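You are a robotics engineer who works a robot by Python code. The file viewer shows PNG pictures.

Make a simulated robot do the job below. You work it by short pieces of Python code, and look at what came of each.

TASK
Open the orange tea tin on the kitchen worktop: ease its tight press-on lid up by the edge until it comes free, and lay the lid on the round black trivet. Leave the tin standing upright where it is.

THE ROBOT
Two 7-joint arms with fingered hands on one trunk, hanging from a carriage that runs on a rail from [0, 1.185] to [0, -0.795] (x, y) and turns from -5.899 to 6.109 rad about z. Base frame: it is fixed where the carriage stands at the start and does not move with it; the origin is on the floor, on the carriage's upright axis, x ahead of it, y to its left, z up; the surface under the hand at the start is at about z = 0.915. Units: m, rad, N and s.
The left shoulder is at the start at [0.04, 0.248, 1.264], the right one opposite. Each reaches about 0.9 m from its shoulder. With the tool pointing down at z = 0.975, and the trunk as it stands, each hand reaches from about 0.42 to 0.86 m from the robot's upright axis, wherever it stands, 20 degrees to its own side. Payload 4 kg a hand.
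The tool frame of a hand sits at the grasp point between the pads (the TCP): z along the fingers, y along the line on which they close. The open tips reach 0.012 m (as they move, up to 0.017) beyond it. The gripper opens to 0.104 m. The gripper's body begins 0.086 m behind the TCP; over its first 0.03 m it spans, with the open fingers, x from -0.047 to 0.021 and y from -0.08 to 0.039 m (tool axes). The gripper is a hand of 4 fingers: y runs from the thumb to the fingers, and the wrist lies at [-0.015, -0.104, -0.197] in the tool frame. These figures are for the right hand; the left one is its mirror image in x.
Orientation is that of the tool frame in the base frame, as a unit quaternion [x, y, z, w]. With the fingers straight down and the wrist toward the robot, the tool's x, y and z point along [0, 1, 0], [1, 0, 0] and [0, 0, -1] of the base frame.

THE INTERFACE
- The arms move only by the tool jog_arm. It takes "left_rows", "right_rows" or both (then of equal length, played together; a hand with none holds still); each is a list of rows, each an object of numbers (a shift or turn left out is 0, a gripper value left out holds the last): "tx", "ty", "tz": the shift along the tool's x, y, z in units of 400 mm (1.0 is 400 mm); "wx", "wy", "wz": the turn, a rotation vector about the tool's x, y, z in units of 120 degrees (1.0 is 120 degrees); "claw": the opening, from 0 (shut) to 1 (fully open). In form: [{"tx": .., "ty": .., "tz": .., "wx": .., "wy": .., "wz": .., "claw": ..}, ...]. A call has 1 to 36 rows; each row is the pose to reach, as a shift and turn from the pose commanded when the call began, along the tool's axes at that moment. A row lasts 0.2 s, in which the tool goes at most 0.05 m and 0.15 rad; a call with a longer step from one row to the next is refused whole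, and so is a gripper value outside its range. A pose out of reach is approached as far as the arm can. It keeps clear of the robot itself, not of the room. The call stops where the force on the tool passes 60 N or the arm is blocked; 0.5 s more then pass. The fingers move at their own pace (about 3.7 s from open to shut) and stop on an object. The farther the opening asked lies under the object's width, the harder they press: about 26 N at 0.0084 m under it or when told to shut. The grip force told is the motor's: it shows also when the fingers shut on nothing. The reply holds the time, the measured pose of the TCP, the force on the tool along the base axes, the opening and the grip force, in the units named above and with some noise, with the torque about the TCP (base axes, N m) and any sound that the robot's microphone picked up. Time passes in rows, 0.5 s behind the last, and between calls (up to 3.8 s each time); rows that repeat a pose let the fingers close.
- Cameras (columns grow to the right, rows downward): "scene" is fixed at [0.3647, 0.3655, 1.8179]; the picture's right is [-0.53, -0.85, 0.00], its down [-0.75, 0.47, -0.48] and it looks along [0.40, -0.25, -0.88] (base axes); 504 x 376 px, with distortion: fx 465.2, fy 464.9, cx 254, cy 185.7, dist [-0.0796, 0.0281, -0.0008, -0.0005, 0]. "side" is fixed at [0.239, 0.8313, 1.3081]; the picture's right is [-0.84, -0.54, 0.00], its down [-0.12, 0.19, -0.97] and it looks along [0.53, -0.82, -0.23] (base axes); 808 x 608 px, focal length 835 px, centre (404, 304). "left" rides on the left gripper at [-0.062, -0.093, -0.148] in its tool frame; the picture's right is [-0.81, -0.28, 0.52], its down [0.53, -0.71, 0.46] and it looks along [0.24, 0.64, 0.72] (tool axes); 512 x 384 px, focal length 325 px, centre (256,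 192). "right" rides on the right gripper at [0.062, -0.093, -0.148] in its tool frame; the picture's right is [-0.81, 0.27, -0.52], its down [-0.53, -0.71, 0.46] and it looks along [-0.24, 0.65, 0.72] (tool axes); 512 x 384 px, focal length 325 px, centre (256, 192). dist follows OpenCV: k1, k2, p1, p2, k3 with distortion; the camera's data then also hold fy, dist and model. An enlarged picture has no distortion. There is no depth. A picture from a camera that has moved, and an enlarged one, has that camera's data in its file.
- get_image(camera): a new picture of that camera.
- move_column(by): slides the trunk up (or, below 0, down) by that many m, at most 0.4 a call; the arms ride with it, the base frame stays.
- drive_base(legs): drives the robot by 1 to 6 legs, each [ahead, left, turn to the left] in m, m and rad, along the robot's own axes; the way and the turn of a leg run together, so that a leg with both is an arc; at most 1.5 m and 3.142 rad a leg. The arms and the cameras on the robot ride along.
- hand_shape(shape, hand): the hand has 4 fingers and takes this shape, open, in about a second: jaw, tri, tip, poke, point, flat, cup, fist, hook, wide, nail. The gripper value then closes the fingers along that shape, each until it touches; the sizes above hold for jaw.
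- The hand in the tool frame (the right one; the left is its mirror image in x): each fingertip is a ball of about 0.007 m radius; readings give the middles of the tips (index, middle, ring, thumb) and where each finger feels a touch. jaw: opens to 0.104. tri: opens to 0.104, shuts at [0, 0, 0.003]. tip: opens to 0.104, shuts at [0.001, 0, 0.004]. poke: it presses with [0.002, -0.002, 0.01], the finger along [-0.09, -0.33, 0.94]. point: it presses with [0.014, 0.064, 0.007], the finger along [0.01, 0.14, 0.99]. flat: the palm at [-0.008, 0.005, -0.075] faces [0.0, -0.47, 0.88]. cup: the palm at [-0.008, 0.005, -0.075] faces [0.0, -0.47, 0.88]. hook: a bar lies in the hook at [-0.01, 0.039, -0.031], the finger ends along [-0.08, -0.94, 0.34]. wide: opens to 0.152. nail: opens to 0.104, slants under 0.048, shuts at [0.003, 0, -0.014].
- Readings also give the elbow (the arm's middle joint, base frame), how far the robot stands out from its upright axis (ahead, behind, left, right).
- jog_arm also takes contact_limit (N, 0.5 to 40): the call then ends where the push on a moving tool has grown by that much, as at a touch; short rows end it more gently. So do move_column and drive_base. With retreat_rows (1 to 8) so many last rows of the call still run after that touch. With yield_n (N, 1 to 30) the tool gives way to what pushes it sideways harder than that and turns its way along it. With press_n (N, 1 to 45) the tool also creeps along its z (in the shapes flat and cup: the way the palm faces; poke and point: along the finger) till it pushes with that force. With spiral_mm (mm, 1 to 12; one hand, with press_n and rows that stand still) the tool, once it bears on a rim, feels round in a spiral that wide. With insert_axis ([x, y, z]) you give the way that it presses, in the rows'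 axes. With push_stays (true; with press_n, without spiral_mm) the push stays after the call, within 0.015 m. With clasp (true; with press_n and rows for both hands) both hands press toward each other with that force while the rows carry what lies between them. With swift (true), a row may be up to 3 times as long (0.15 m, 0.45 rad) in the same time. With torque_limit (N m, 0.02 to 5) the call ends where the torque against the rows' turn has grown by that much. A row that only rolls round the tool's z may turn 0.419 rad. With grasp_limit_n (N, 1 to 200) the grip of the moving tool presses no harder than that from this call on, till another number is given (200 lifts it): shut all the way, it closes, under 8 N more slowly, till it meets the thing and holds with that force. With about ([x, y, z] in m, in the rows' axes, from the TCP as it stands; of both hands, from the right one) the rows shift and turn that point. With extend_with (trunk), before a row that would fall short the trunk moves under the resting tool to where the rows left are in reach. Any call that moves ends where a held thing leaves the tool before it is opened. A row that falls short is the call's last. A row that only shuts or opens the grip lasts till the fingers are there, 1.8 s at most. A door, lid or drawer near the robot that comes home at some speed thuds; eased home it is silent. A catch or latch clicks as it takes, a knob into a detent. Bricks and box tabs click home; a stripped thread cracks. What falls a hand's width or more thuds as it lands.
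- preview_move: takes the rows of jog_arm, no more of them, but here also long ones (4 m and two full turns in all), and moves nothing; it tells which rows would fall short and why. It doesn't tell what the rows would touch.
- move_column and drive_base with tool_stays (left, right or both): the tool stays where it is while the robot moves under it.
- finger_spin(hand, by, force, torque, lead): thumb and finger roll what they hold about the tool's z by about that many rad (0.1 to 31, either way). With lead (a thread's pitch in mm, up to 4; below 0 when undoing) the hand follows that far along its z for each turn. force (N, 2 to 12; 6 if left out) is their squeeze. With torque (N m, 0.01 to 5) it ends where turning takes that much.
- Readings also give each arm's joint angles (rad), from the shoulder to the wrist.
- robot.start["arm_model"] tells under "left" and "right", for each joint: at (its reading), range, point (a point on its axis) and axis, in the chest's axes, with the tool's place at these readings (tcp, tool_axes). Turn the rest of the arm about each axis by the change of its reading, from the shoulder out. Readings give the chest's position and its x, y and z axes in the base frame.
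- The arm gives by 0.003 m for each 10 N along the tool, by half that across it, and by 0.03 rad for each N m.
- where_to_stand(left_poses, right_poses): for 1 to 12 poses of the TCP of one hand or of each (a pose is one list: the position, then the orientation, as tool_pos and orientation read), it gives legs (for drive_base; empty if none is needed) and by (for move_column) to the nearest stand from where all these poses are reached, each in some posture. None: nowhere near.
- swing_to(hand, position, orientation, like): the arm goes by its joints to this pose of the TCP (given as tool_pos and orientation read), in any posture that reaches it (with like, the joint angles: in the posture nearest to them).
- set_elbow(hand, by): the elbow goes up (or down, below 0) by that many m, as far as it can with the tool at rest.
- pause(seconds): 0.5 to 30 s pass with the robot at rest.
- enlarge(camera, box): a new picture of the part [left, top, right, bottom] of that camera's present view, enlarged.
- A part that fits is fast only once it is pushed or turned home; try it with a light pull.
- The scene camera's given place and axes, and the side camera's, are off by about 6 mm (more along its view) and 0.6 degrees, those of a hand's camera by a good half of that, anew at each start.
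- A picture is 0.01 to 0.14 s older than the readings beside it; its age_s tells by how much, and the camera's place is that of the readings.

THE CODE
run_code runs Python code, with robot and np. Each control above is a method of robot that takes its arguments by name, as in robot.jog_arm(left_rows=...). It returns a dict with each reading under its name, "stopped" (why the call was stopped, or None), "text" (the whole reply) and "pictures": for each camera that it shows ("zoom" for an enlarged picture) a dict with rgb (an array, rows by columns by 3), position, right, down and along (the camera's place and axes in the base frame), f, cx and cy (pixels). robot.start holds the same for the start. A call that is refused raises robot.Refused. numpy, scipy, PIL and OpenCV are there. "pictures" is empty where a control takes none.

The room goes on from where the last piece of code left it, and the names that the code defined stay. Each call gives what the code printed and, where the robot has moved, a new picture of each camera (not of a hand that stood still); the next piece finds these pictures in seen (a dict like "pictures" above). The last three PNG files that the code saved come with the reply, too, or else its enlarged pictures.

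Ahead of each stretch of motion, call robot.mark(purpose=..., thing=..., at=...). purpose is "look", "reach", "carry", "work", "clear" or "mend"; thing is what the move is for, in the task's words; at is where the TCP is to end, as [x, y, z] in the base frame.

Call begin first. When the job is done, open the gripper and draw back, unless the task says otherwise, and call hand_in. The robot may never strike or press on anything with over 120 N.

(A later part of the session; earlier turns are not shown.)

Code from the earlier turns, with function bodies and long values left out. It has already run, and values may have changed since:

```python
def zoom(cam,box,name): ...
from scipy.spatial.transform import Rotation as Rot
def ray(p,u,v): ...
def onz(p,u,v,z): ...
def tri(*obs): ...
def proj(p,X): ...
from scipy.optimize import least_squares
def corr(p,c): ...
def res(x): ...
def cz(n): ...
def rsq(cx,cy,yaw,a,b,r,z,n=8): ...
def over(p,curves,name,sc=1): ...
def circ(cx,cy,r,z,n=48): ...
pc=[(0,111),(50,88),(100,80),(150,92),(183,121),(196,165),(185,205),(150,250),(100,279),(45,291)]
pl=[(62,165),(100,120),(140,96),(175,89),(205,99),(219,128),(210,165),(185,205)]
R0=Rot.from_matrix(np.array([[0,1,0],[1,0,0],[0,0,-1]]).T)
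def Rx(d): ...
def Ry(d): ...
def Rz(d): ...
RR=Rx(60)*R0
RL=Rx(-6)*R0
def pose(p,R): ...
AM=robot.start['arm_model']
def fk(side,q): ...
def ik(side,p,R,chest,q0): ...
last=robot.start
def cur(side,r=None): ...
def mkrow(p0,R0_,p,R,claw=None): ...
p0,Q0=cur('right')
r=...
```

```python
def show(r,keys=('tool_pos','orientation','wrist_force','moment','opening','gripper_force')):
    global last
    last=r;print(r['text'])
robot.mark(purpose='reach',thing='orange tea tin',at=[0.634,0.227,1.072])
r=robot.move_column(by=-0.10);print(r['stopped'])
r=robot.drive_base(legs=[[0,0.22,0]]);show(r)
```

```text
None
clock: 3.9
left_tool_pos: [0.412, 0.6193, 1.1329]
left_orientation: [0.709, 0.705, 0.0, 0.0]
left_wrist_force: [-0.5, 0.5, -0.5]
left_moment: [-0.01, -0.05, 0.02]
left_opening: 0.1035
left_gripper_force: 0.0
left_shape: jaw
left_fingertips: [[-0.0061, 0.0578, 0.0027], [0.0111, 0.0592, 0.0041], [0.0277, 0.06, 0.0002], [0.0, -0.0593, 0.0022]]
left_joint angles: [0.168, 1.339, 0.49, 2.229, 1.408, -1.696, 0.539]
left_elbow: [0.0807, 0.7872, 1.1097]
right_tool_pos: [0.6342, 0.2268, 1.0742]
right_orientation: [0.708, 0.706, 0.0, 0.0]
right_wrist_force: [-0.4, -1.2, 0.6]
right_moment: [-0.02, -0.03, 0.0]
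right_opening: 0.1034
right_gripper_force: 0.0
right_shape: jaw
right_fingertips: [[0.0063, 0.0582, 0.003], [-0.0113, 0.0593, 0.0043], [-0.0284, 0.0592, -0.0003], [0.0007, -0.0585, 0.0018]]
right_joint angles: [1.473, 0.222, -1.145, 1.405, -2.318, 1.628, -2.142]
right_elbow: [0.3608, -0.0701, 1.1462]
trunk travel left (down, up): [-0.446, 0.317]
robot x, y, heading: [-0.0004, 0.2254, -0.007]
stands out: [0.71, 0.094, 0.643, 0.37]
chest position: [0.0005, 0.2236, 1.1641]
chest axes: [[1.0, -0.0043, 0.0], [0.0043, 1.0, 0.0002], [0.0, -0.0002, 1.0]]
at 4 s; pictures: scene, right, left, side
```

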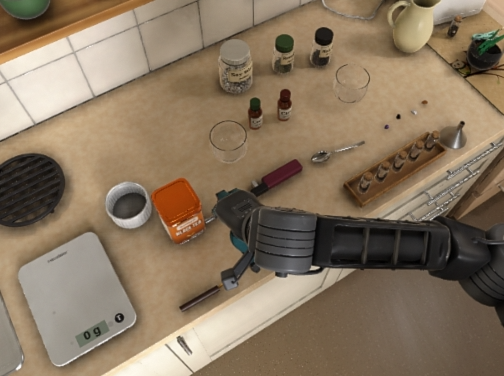

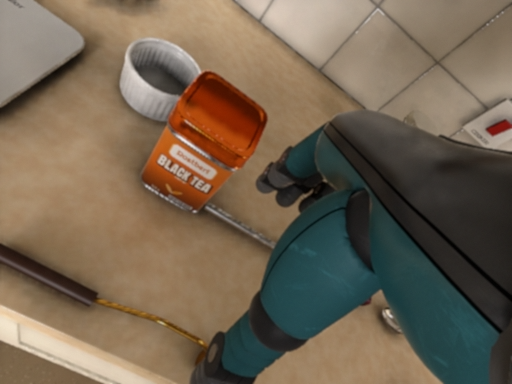

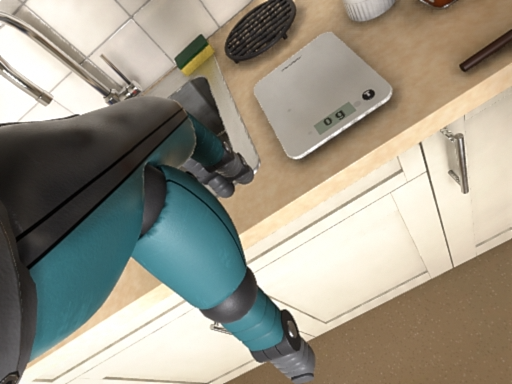

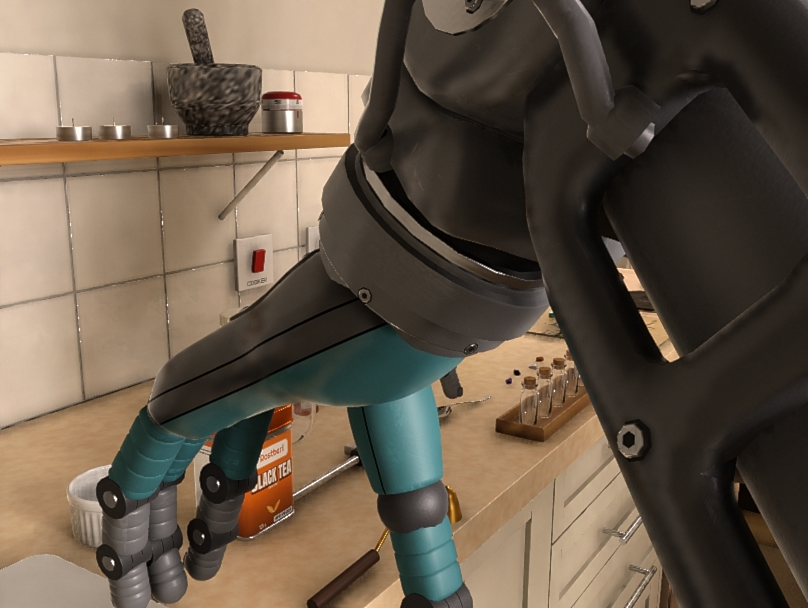

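```python
zoom('right',[110,30,290,220],'r3')
T=[0.778,0.279,-0.02]
def tincur(T,dz=0):return [rsq(*T,.0375,.0375,.013,1.026+dz),rsq(*T,.0385,.0385,.013,1.009+dz),rsq(*T,.038,.038,.013,0.912+dz)]
over(cz('r3'),tincur(T),'o1',2);over(cz('s1'),tincur(T),'o2')
zoom('left',[200,0,330,80],'l4')
from scipy.interpolate import CubicSpline,PchipInterpolator
from scipy.spatial.transform import Slerp
def path(side,wps,n,claw=None,start=None,ease=True):
    # wps: list of (s,pos,Rot)
    p0,Q0=start or cur(side)
    s=[0]+[w[0] for w in wps];P=np.array([p0]+[w[1] for w in wps]);Rs=Rot.concatenate([Q0]+[w[2] for w in wps])
    f=PchipInterpolator(s,P);sl=Slerp(s,Rs)
    t=np.arange(1,n+1)/n
    if ease:t=0.5*t+0.5*(3*t*t-2*t**3)
    t=np.clip(t,0,1)
    return [mkrow(p0,Q0,f(a),sl(a),claw) for a in t],[(f(a),sl(a)) for a in t]
RR=Rz(-1)*Rx(60)*R0; RL=Rz(-1)*Rx(-6)*R0
rr,pr=path('right',[(.55,[.745,.185,1.055],Rx(35)*R0),(.85,[.777,.195,1.015],Rx(55)*R0),(1,[.777,.212,.993],RR)],14)
ll,pl_=path('left',[(.7,[.68,.37,1.11],Rx(-4)*R0),(1,[.778,.275,1.07],RL)],14)
print(robot.preview_move(left_rows=ll,right_rows=rr)['text'])
rr2=rr+[mkrow(*cur('right'),[.778,.268,.96],RR)];ll2=ll+[mkrow(*cur('left'),[.778,.273,1.022],RL)]
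print(robot.preview_move(left_rows=ll2,right_rows=rr2)['text'])
```

```text
r3 {'position': array([0.5429, 0.291 , 1.2214]), 'right': array([ 0.2711, -0.8121,  0.5167]), 'down': array([-0.7159, -0.529 , -0.4556]), 'along': array([ 0.6433, -0.2465, -0.7248]), 'f': 656.8, 'cx': 369.2, 'cy': 327.4, 'age_s': 0.043, 'rgb': (384, 512, 3)}
l4 {'position': array([0.32  , 0.5574, 1.2803]), 'right': array([-0.2773, -0.8099, -0.517 ]), 'down': array([-0.7113,  0.5348, -0.4562]), 'along': array([ 0.646 ,  0.2412, -0.7243]), 'f': 1280.0, 'cx': 220.6, 'cy': 756.2, 'age_s': 0.05, 'rgb': (384, 512, 3)}
every row is in reach
left fingertips at the last pose, as now bent (base frame): [[0.836, 0.269, 1.067], [0.837, 0.286, 1.065], [0.839, 0.303, 1.067], [0.719, 0.277, 1.068]]
right fingertips at the last pose, as now bent (base frame): [[0.836, 0.216, 0.996], [0.836, 0.209, 0.98], [0.836, 0.197, 0.968], [0.719, 0.215, 0.991]]
every row is in reach
left fingertips at the last pose, as now bent (base frame): [[0.836, 0.267, 1.019], [0.837, 0.284, 1.017], [0.839, 0.301, 1.019], [0.719, 0.275, 1.02]]
right fingertips at the last pose, as now bent (base frame): [[0.837, 0.272, 0.963], [0.838, 0.265, 0.947], [0.837, 0.253, 0.935], [0.72, 0.271, 0.958]]
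at 4 s; pictures: scene, side, o1.png, o2.png, l4.png
```

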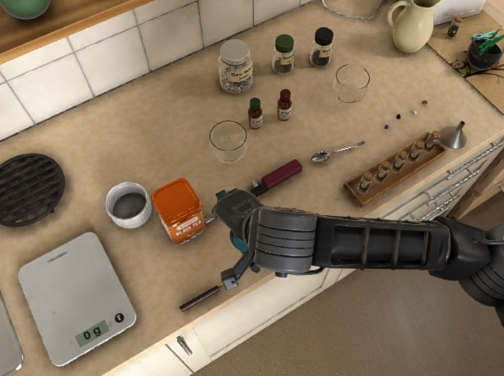

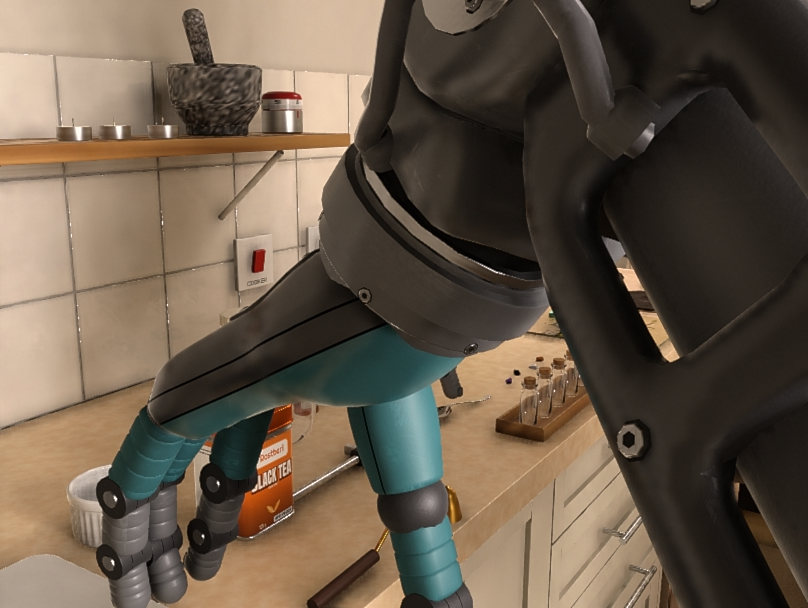

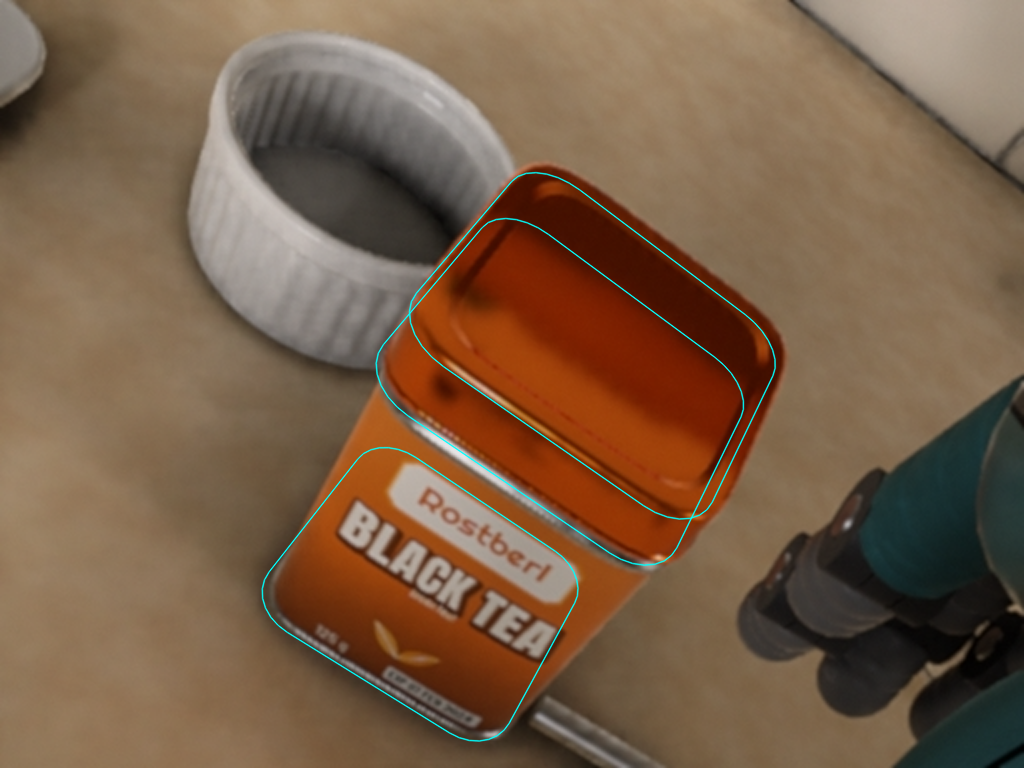

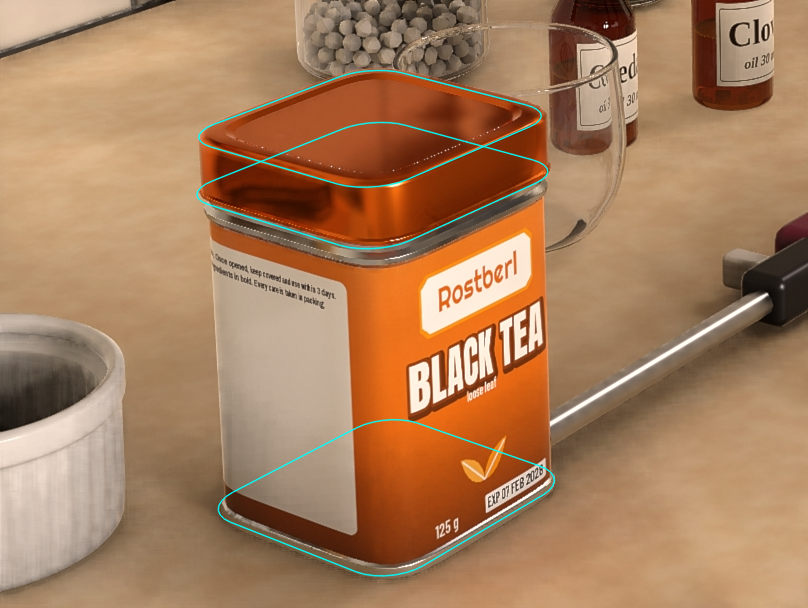

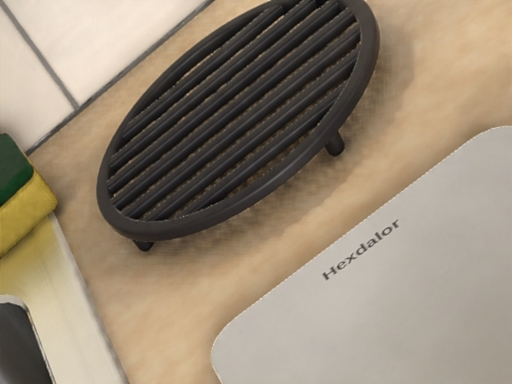

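```python
rr,pr=path('right',[(.45,[.745,.192,1.06],Rx(35)*R0),(.7,[.778,.208,1.03],Rz(-1)*Rx(55)*R0),(1,[.779,.25,.975],RR)],18)
ll,pl_=path('left',[(.7,[.68,.37,1.11],Rx(-4)*R0),(1,[.779,.274,1.065],RL)],18)
robot.mark(purpose='reach',thing='orange tea tin',at=[.779,.25,.975])
r=robot.jog_arm(left_rows=ll,right_rows=rr);show(r)
zoom('side',[130,300,400,560],'s5')
```

```text
clock: 8.6
left_tool_pos: [0.7786, 0.2758, 1.0645]
left_orientation: [0.711, 0.702, -0.036, 0.036]
left_wrist_force: [-0.2, -0.7, -1.4]
left_moment: [0.02, 0.02, -0.01]
left_opening: 0.1035
left_gripper_force: 0.1
left_shape: jaw
left_fingertips: [[-0.0061, 0.0578, 0.0027], [0.0111, 0.0592, 0.0041], [0.0277, 0.06, 0.0002], [0.0, -0.0593, 0.0022]]
left_joint angles: [1.492, 0.014, -0.859, 0.654, 0.707, -1.295, 0.515]
left_elbow: [0.366, 0.4519, 1.1589]
right_tool_pos: [0.7812, 0.25, 0.9731]
right_orientation: [0.618, 0.607, 0.354, -0.352]
right_wrist_force: [0.4, -0.2, 0.3]
right_moment: [-0.02, 0.04, 0.01]
right_opening: 0.1034
right_gripper_force: 0.1
right_shape: jaw
right_fingertips: [[0.0063, 0.0582, 0.003], [-0.0113, 0.0593, 0.0043], [-0.0284, 0.0592, -0.0003], [0.0007, -0.0585, 0.0018]]
right_joint angles: [1.107, 0.105, -0.712, 0.763, -1.789, 0.702, -2.651]
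right_elbow: [0.3419, -0.0389, 1.0405]
left joints allow a turn about the tool's z of: [0.524, -0.349]
right joints allow a turn about the tool's z of: [0.873, -0.175]
trunk travel left (down, up): [-0.446, 0.317]
robot x, y, heading: [0.0012, 0.2231, -0.003]
stands out: [0.856, 0.094, 0.319, 0.342]
chest position: [0.0, 0.2224, 1.1645]
chest axes: [[1.0, -0.0043, 0.0], [0.0043, 1.0, 0.0], [0.0, 0.0, 1.0]]
s5 {'position': array([0.239 , 0.8313, 1.3081]), 'right': array([-0.8393, -0.5437,  0.    ]), 'down': array([-0.1244,  0.192 , -0.9735]), 'along': array([ 0.5293, -0.817 , -0.2288]), 'f': 1953.2, 'cx': 729.0, 'cy': 9.4, 'age_s': 0.02, 'rgb': (608, 808, 3)}
at 9 s; pictures: scene, right, left, side, s5.png
```

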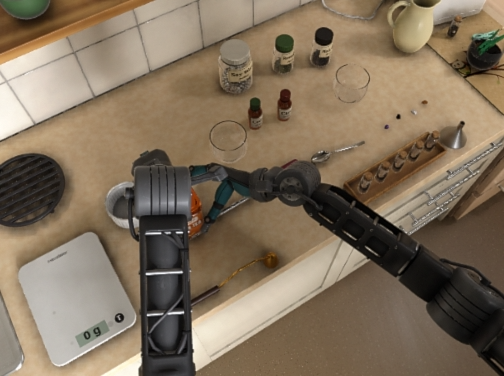

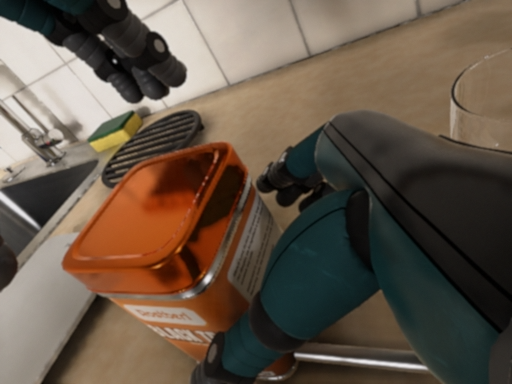

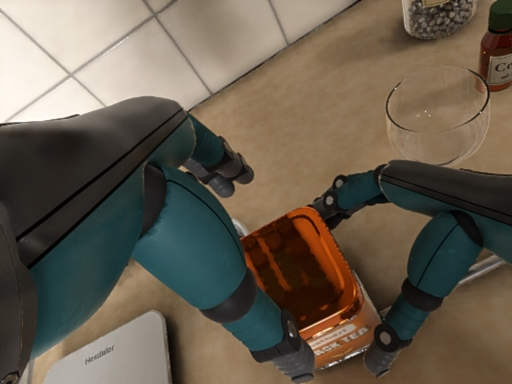

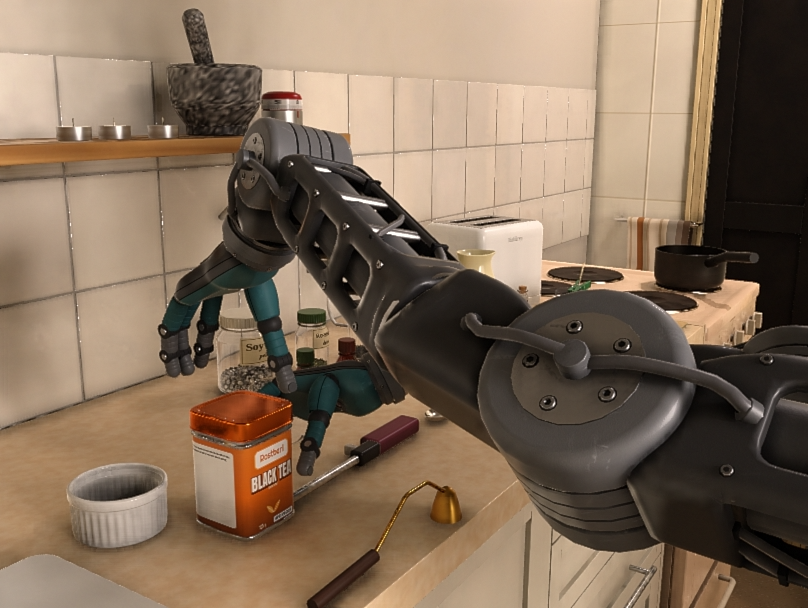

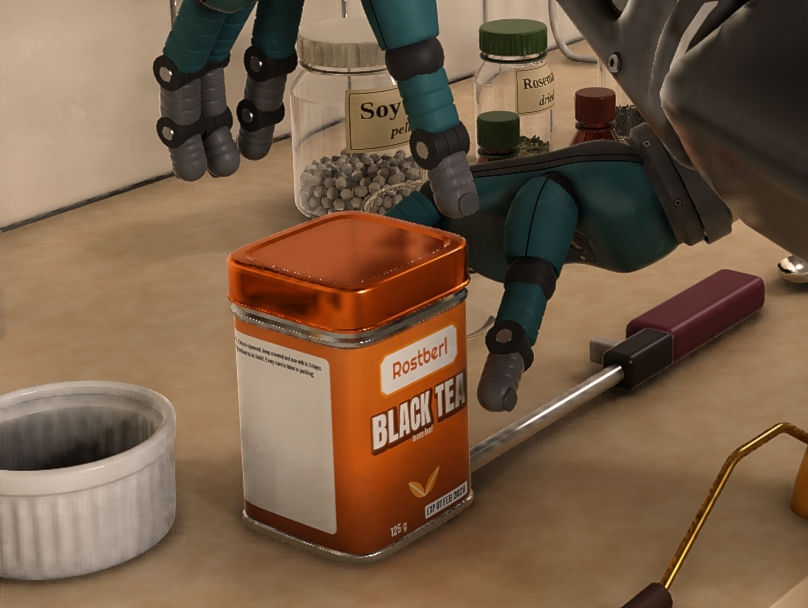

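```python
def tips(side,r=None):
    r=r or last;p,R=cur(side,r);return p+R.apply(np.array(r[side+'_fingertips']))
tp=[t[None] for t in np.r_[tips('left'),tips('right')]]
print(np.array(tp)[:,0])
over(cz('s5'),tincur(T)+tp,'o1')
over(seen['right'],tincur(T,.002)+tp,'o2',2);over(seen['left'],tincur(T,.002)+tp,'o3',2)
```

```text
[[0.8363 0.2687 1.0625]
 [0.8379 0.2857 1.0593]
 [0.8389 0.3026 1.0615]
 [0.7193 0.2763 1.0623]
 [0.8395 0.2549 0.9767]
 [0.8404 0.2472 0.9609]
 [0.84   0.2346 0.9484]
 [0.7227 0.2528 0.9731]]
at 9 s; pictures: o1.png, o2.png, o3.png
```

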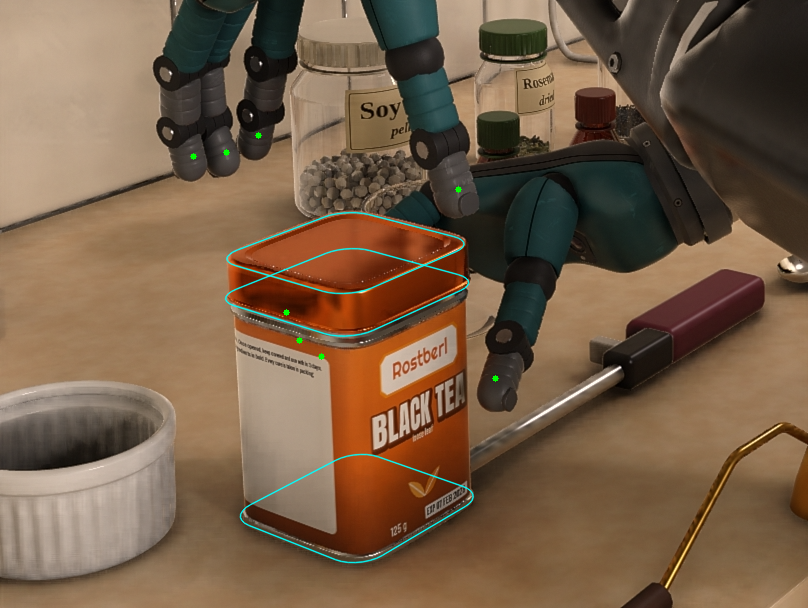

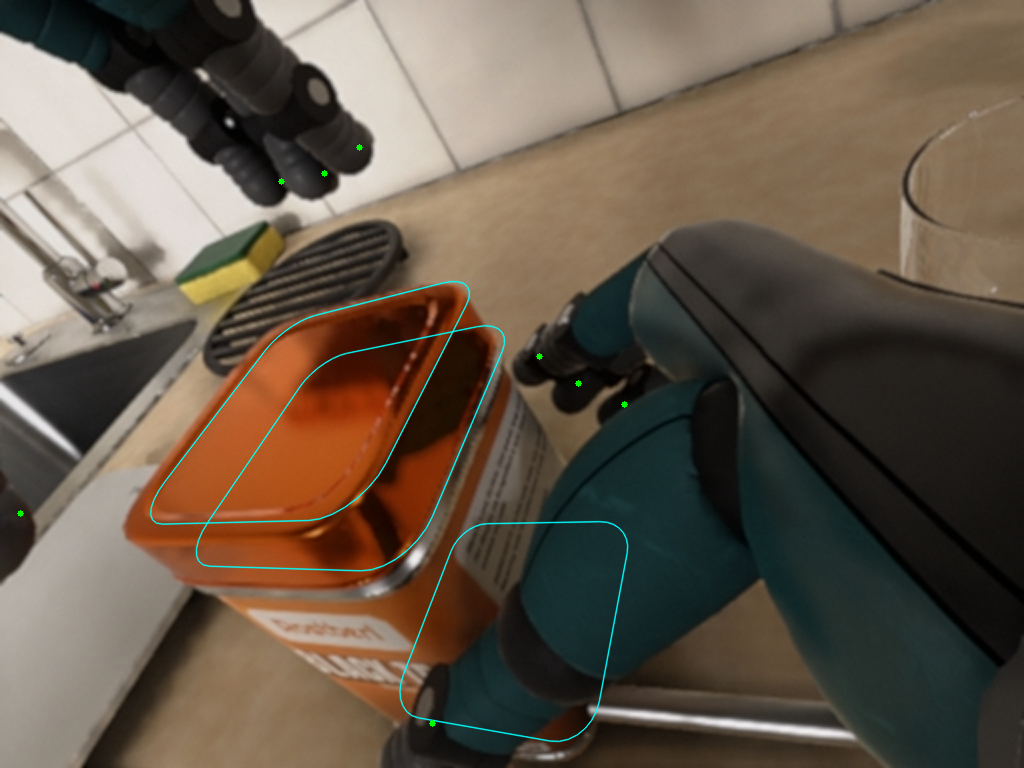

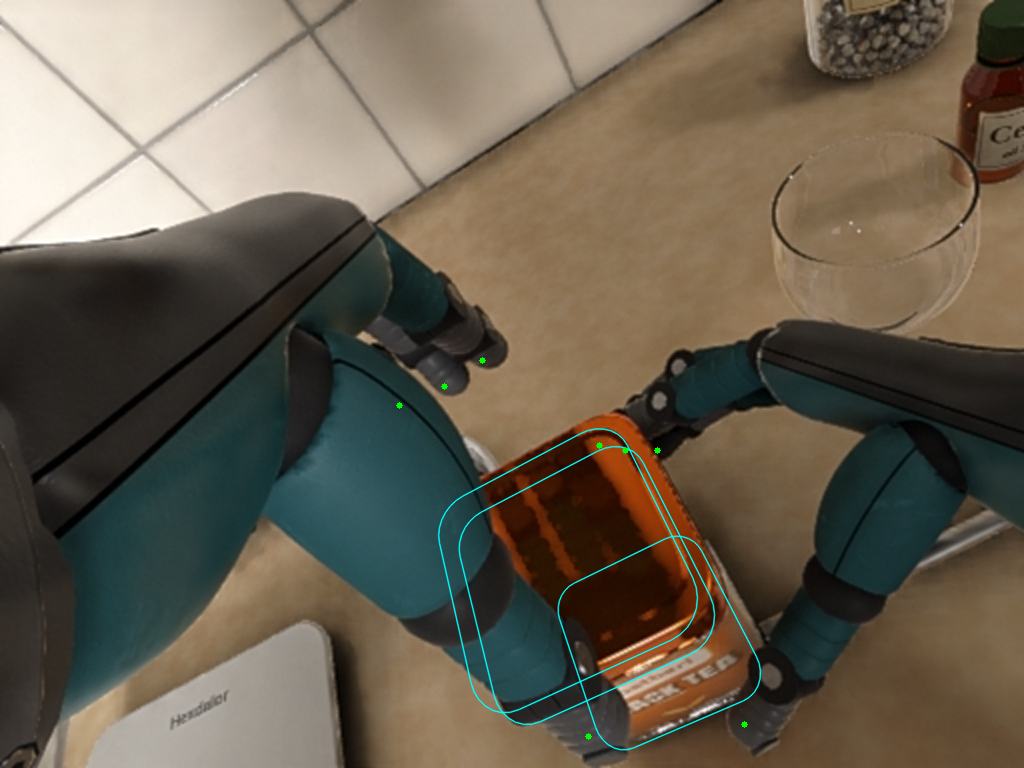

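```python
sR=(np.array([.780,.25,.974]),cur('right')[1]); sL=(np.array([.7788,.275,1.0647]),cur('left')[1])
rr,_=path('right',[(1,[.777,.266,.964],RR)],5,claw=.86,start=sR)
ll,_=path('left',[(1,[.777,.272,1.028],RL)],7,claw=.88,start=sL)
rr+= [dict(rr[-1],claw=0.0)]*2
robot.mark(purpose='reach',thing='orange tea tin',at=[.777,.266,.964])
r=robot.jog_arm(left_rows=ll,right_rows=rr);show(r)
print(tips('left'),tips('right'))
zoom('side',[160,350,340,550],'s6')
```

```text
clock: 10.6
left_tool_pos: [0.7785, 0.275, 1.0278]
left_orientation: [0.713, 0.699, -0.039, 0.037]
left_wrist_force: [-0.5, -0.2, 0.0]
left_moment: [0.03, -0.04, 0.01]
left_opening: 0.0901
left_gripper_force: 0.1
left_shape: jaw
left_fingertips: [[-0.0061, 0.0515, 0.003], [0.0098, 0.0529, 0.0044], [0.0266, 0.054, -0.0011], [-0.0001, -0.0528, 0.0026]]
left_joint angles: [1.421, 0.037, -0.862, 0.703, 0.693, -1.262, 0.527]
left_elbow: [0.3655, 0.4592, 1.1364]
right_tool_pos: [0.7772, 0.2659, 0.9652]
right_orientation: [0.618, 0.607, 0.361, -0.347]
right_wrist_force: [0.8, 0.4, -0.3]
right_moment: [0.02, -0.06, -0.01]
right_opening: 0.0728
right_gripper_force: 18.1
right_shape: jaw
right_fingertips: [[0.0071, 0.0429, 0.0041], [-0.0114, 0.0401, 0.0051], [-0.0273, 0.0389, -0.0006], [-0.0003, -0.0452, 0.0025]]
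right_touch: [-, [-0.0112, 0.0353, 0.004], [-0.0267, 0.0333, 0.0005], [0.0, -0.0376, 0.0031]]
right_joint angles: [1.075, 0.079, -0.698, 0.784, -1.848, 0.67, -2.623]
right_elbow: [0.3368, -0.0281, 1.0287]
left joints allow a turn about the tool's z of: [0.698, -0.524]
right joints allow a turn about the tool's z of: [0.873, -0.175]
trunk travel left (down, up): [-0.446, 0.317]
robot x, y, heading: [0.0012, 0.2231, -0.003]
stands out: [0.853, 0.094, 0.32, 0.334]
chest position: [0.0011, 0.2242, 1.1644]
chest axes: [[1.0, -0.0043, 0.0001], [0.0043, 1.0, 0.0], [-0.0001, 0.0, 1.0]]
[[0.8299 0.2676 1.0254]
 [0.8316 0.2832 1.0223]
 [0.833  0.3005 1.0259]
 [0.7257 0.2757 1.0253]] [[0.8202 0.272  0.9697]
 [0.8174 0.2637 0.9532]
 [0.816  0.2508 0.9422]
 [0.7321 0.269  0.9633]]
s6 {'position': array([0.239 , 0.8313, 1.3081]), 'right': array([-0.8393, -0.5437,  0.    ]), 'down': array([-0.1244,  0.192 , -0.9735]), 'along': array([ 0.5293, -0.817 , -0.2288]), 'f': 2539.1, 'cx': 872.2, 'cy': -139.8, 'age_s': 0.025, 'rgb': (608, 808, 3)}
at 11 s; pictures: scene, right, left, side, s6.png
```

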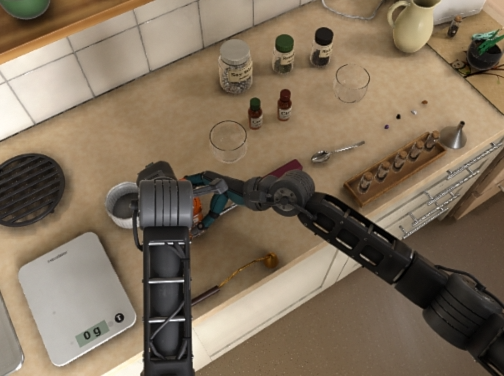

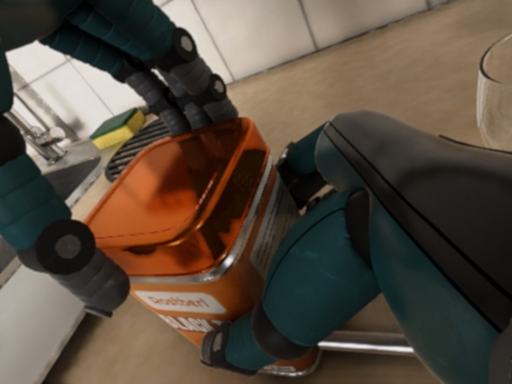

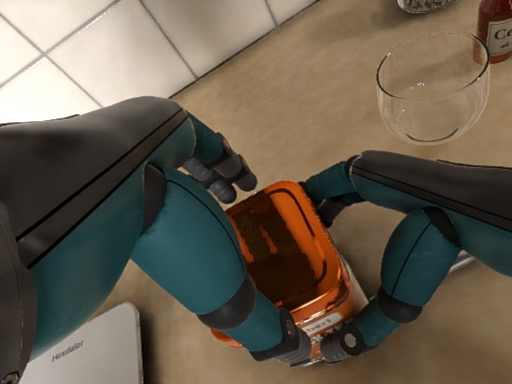

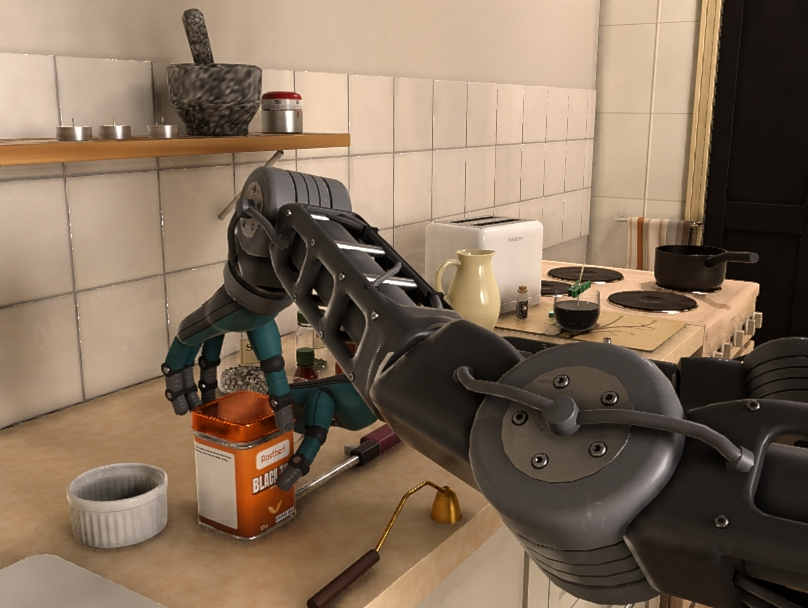

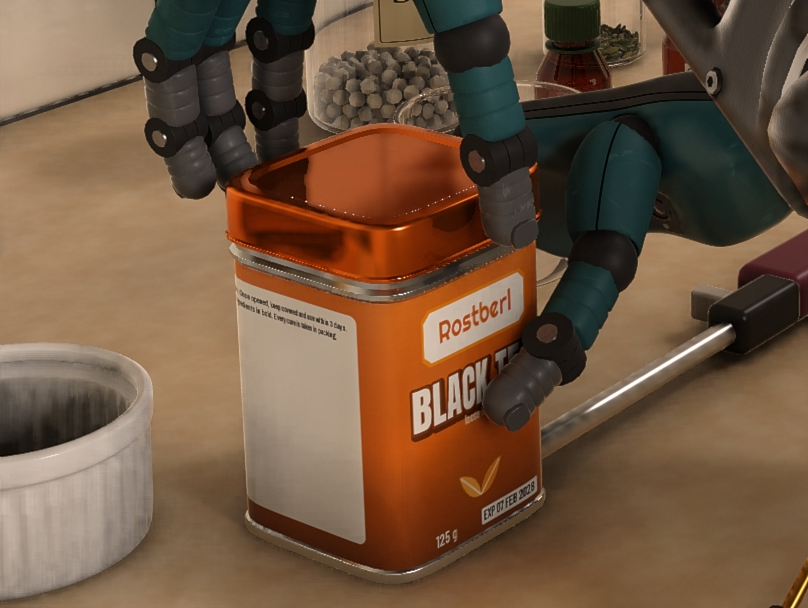

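```python
T2=[0.776,0.279,0.02]
tp=[t[None]-[0,0,.003] for t in np.r_[tips('left'),tips('right')]]
over(cz('s6'),tincur(T2)+tp,'o1')
```

```text
at 11 s; pictures: o1.png
```

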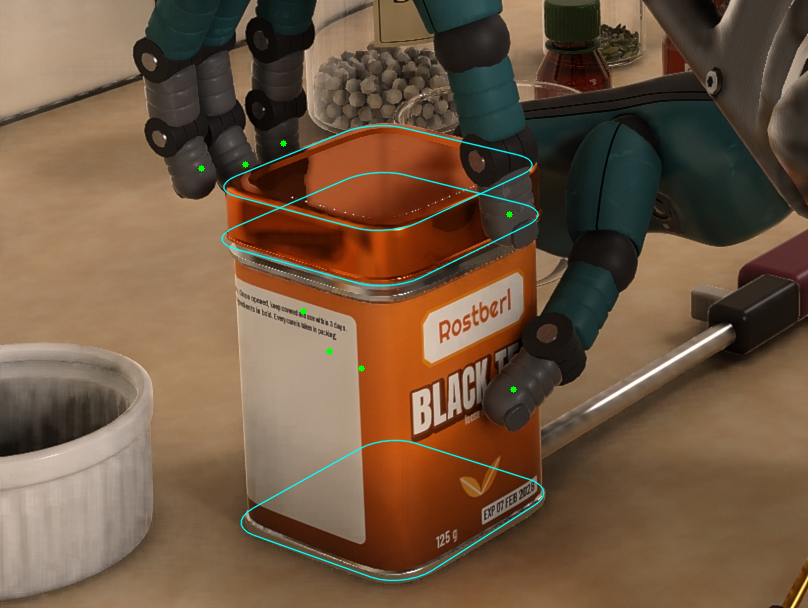

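```python
def rel(side,d=(0,0,0),R=None,claw=None,piv=None):
    p,Q=cur(side);R=Rot.identity() if R is None else R
    pn=p+np.array(d) if piv is None else np.array(piv)+R.apply(p-np.array(piv))+np.array(d)
    return mkrow(p,Q,pn,R*Q,claw)
def brief(r):
    global last
    last=r
    print('stopped',r['stopped'],r['clock'])
    for l in r['text'].split('\n'):
        if not any(k in l for k in('joint','elbow','trunk','chest','stands','robot x','clock')):print(l)
robot.mark(purpose='reach',thing='lid of the tea tin',at=[.776,.272,1.0225])
d=np.array([-.002,-.0025,-.0055]);Rq=Rz(2)*Ry(-1)
r=robot.jog_arm(left_rows=[rel('left',d*.6,Rz(1.2),.86),rel('left',d,Rq,.82),rel('left',d,Rq,0),rel('left',d,Rq,0),rel('left',d,Rq,0)]);brief(r)
print(tips('left'))
zoom('side',[160,350,340,550],'s7')
```

```text
stopped None 12.5
left_tool_pos: [0.7755, 0.2707, 1.0212]
left_orientation: [0.704, 0.708, -0.032, 0.043]
left_wrist_force: [-1.5, -0.1, 0.3]
left_mean force: [-1.49, 0.6, -0.1]
left_moment: [0.03, -0.03, -0.06]
left_opening: 0.0813
left_gripper_force: 26.3
left_shape: jaw
left_fingertips: [[-0.0061, 0.0453, 0.0047], [0.011, 0.0468, 0.0045], [0.0261, 0.0464, -0.0001], [-0.0016, -0.0445, 0.0035]]
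left_touch: [[-0.0059, 0.0419, 0.0036], [0.0115, 0.0412, 0.0041], [0.0259, 0.0411, 0.0], [-0.0007, -0.0399, 0.0032]]
right_tool_pos: [0.7773, 0.2657, 0.9655]
right_orientation: [0.617, 0.607, 0.361, -0.347]
right_wrist_force: [1.4, 0.0, 0.8]
right_mean force: [1.65, -0.22, 0.71]
right_moment: [-0.03, 0.03, 0.06]
right_opening: 0.0679
right_gripper_force: 25.6
right_shape: jaw
right_fingertips: [[0.0063, 0.0398, 0.0038], [-0.0115, 0.0401, 0.0034], [-0.0276, 0.0384, 0.0008], [0.0011, -0.0427, 0.0034]]
right_touch: [[0.0062, 0.0354, 0.0038], [-0.011, 0.035, 0.0035], [-0.027, 0.0325, 0.0005], [0.0008, -0.038, 0.0023]]
[[0.8209 0.2644 1.0179]
 [0.8223 0.2815 1.0163]
 [0.8218 0.297  1.0192]
 [0.7311 0.2685 1.0172]]
s7 {'position': array([0.239 , 0.8313, 1.3081]), 'right': array([-0.8393, -0.5437,  0.    ]), 'down': array([-0.1244,  0.192 , -0.9735]), 'along': array([ 0.5293, -0.817 , -0.2288]), 'f': 2539.1, 'cx': 872.2, 'cy': -139.8, 'age_s': 0.03, 'rgb': (608, 808, 3)}
at 13 s; pictures: scene, right, left, side, s7.png
```

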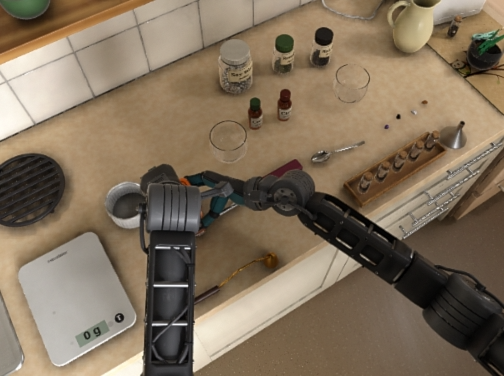

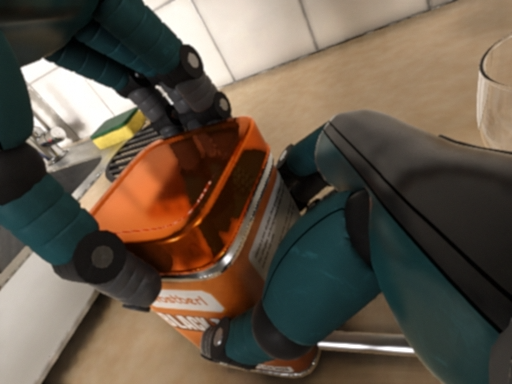

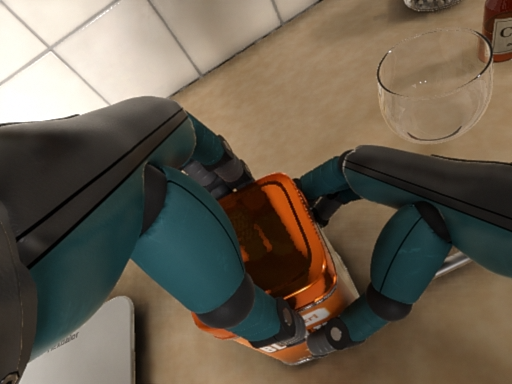

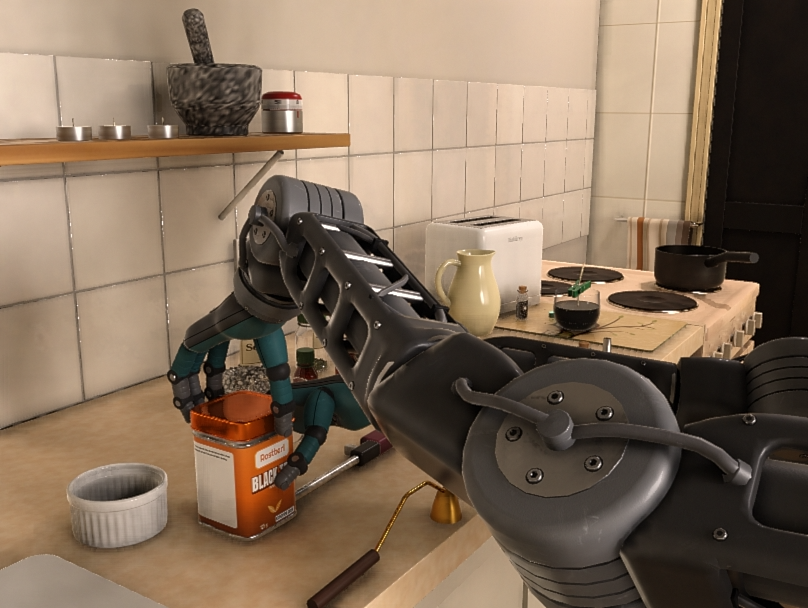

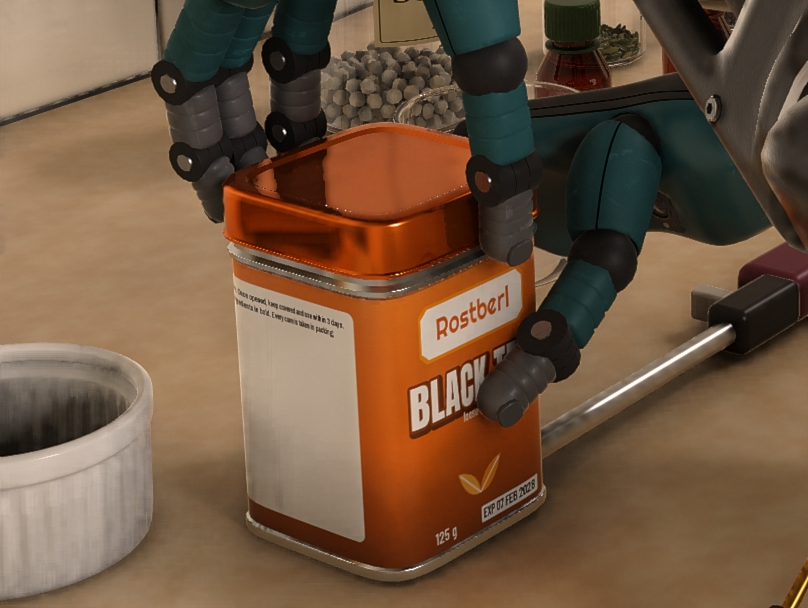

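```python
robot.mark(purpose='work',thing='lid of the tea tin',at=[.775,.271,1.028])
piv=[.738,.278,1.02];n=8
ll=[rel('left',(0,0,.004*k/n),Ry(-3.5*k/n),piv=piv) for k in range(1,n+1)]
rr=[rel('right',(0,0,-.003*min(1,k/5))) for k in range(1,n+1)]
r=robot.jog_arm(left_rows=ll,right_rows=rr);brief(r)
print(tips('left'))
zoom('side',[160,350,340,550],'s8')
```

```text
stopped None 14.5
left_tool_pos: [0.7765, 0.2707, 1.0282]
left_orientation: [0.703, 0.708, -0.011, 0.064]
left_wrist_force: [-2.0, 0.6, -0.9]
left_moment: [-0.01, -0.01, 0.0]
left_opening: 0.081
left_gripper_force: 26.0
left_shape: jaw
left_fingertips: [[-0.0053, 0.0465, 0.0043], [0.011, 0.0468, 0.0045], [0.0261, 0.0464, -0.0001], [-0.0016, -0.0445, 0.0035]]
left_touch: [[-0.0054, 0.0422, 0.0025], [0.0109, 0.0414, 0.0039], [0.025, 0.041, 0.0002], [-0.001, -0.0397, 0.0044]]
right_tool_pos: [0.7777, 0.2659, 0.9649]
right_orientation: [0.617, 0.606, 0.363, -0.347]
right_wrist_force: [2.9, -0.8, 5.4]
right_moment: [0.01, 0.01, 0.03]
right_opening: 0.0658
right_gripper_force: 25.5
right_shape: jaw
right_fingertips: [[0.0063, 0.0398, 0.0038], [-0.0115, 0.0401, 0.0034], [-0.0272, 0.0377, 0.0009], [0.0005, -0.0422, 0.0023]]
right_touch: [[0.0059, 0.0364, 0.0047], [-0.0114, 0.0347, 0.0038], [-0.0269, 0.0341, 0.001], [0.0005, -0.0382, 0.0028]]
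heard: pop
[[0.8232 0.2655 1.028 ]
 [0.8235 0.2817 1.0261]
 [0.8227 0.2972 1.029 ]
 [0.7324 0.2682 1.0216]]
s8 {'position': array([0.239 , 0.8313, 1.3081]), 'right': array([-0.8393, -0.5437,  0.    ]), 'down': array([-0.1244,  0.192 , -0.9735]), 'along': array([ 0.5293, -0.817 , -0.2288]), 'f': 2539.1, 'cx': 872.2, 'cy': -139.8, 'age_s': 0.035, 'rgb': (608, 808, 3)}
at 15 s; pictures: scene, left, side, s8.png
```

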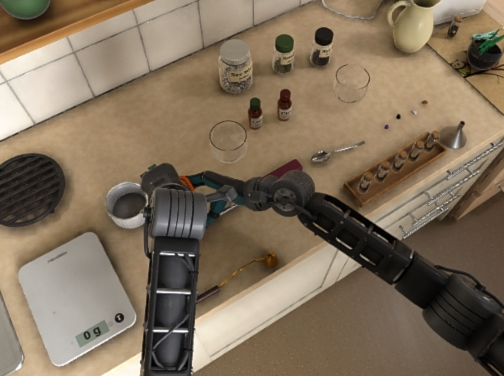

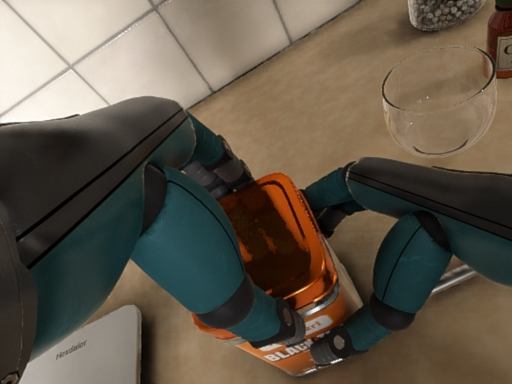

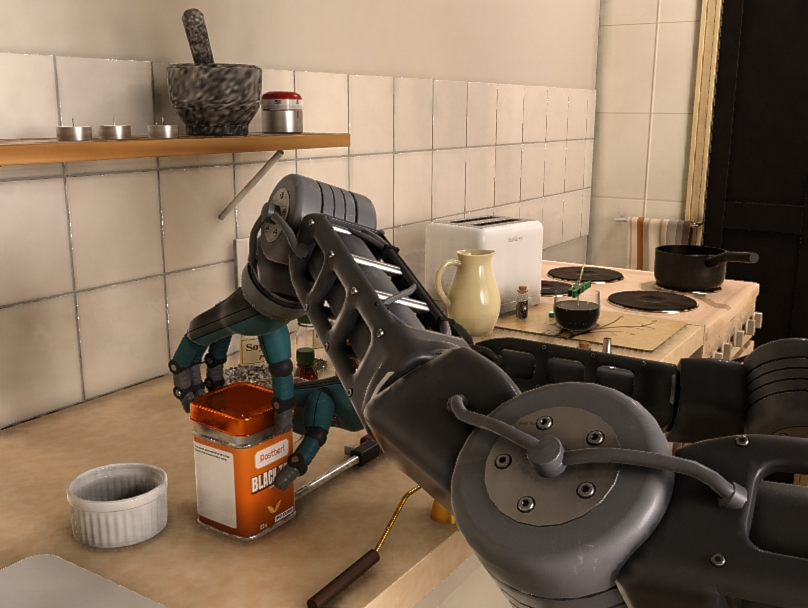

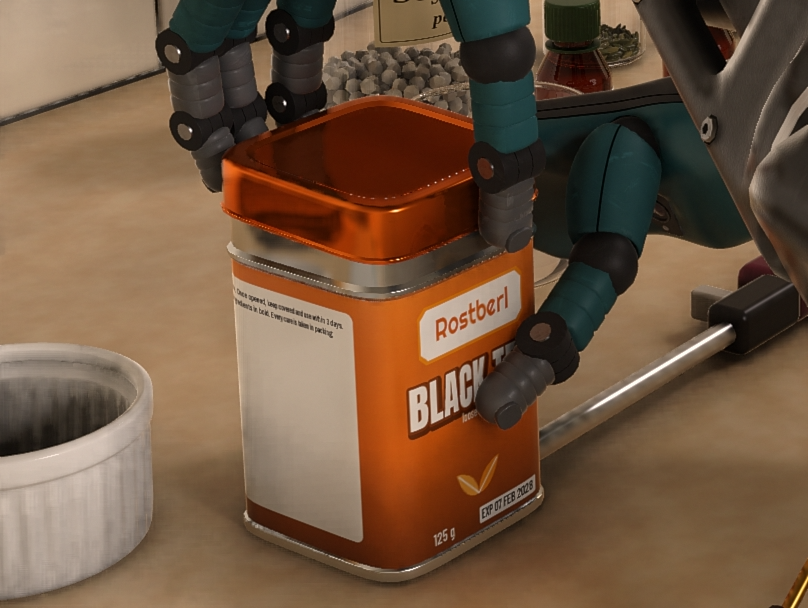

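```python
robot.mark(purpose='work',thing='lid of the tea tin',at=[.775,.271,1.066])
ll=[rel('left',(-.001*min(1,z/.01),0,z)) for z in(.003,.007,.012,.018,.027,.038)]
rr=[rel('right',(-.0005*k/6,0,.002*max(0,k-3)/3)) for k in range(1,7)]
r=robot.jog_arm(left_rows=ll,right_rows=rr);show(r)
zoom('side',[160,330,340,550],'s9')
pl4=[(98,190),(115,130),(165,72),(230,22),(270,0),(365,0),(379,35),(362,85),(320,140),(260,195),(200,225),(140,230),(108,215)]
for z in(.925,.93,.935):
    P=np.array([onz(cz('l4'),*uv,z)[:2] for uv in pl4])
    s=least_squares(lambda x:np.linalg.norm(P-x[:2],axis=1)-x[2],[1,.5,.08]);print(z,s.x)
```

```text
clock: 16.2
left_tool_pos: [0.7759, 0.2707, 1.0672]
left_orientation: [0.702, 0.709, -0.011, 0.063]
left_wrist_force: [0.1, 0.3, 0.1]
left_moment: [0.02, 0.03, 0.02]
left_opening: 0.0823
left_gripper_force: 25.8
left_shape: jaw
left_fingertips: [[-0.0064, 0.046, 0.0045], [0.011, 0.0468, 0.0045], [0.0275, 0.046, 0.0007], [-0.0008, -0.044, 0.0041]]
left_touch: [[-0.0063, 0.0423, 0.0031], [0.0107, 0.0423, 0.0043], [0.0265, 0.0413, 0.0005], [-0.0012, -0.0395, 0.0041]]
left_joint angles: [1.442, 0.084, -0.904, 0.838, 0.674, -1.293, 0.632]
left_elbow: [0.3674, 0.473, 1.1383]
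right_tool_pos: [0.7771, 0.2662, 0.9651]
right_orientation: [0.618, 0.606, 0.361, -0.347]
right_wrist_force: [0.0, -0.1, 1.7]
right_moment: [0.0, -0.04, -0.01]
right_opening: 0.0642
right_gripper_force: 26.0
right_shape: jaw
right_fingertips: [[0.0059, 0.0393, 0.0036], [-0.0115, 0.0401, 0.0034], [-0.0272, 0.0377, 0.0009], [0.0005, -0.0427, 0.0029]]
right_touch: [[0.0054, 0.0348, 0.004], [-0.011, 0.0352, 0.0044], [-0.0271, 0.0339, 0.0009], [-0.0001, -0.0381, 0.003]]
right_joint angles: [1.073, 0.08, -0.7, 0.787, -1.848, 0.667, -2.623]
right_elbow: [0.3357, -0.0321, 1.0302]
left joints allow a turn about the tool's z of: [0.873, -0.698]
right joints allow a turn about the tool's z of: [0.873, -0.175]
trunk travel left (down, up): [-0.446, 0.317]
robot x, y, heading: [0.0012, 0.2231, -0.003]
stands out: [0.845, 0.094, 0.334, 0.335]
chest position: [0.0012, 0.2242, 1.1641]
chest axes: [[1.0, -0.0043, 0.0002], [0.0043, 1.0, 0.0], [-0.0002, 0.0, 1.0]]
s9 {'position': array([0.239 , 0.8313, 1.3081]), 'right': array([-0.8393, -0.5437,  0.    ]), 'down': array([-0.1244,  0.192 , -0.9735]), 'along': array([ 0.5293, -0.817 , -0.2288]), 'f': 2308.3, 'cx': 829.6, 'cy': -71.9, 'age_s': 0.022, 'rgb': (608, 808, 3)}
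0.925 [1.0374 0.5374 0.0912]
0.93 [1.0273 0.5377 0.0899]
0.935 [1.0172 0.5381 0.0887]
at 16 s; pictures: scene, left, side, s9.png
```

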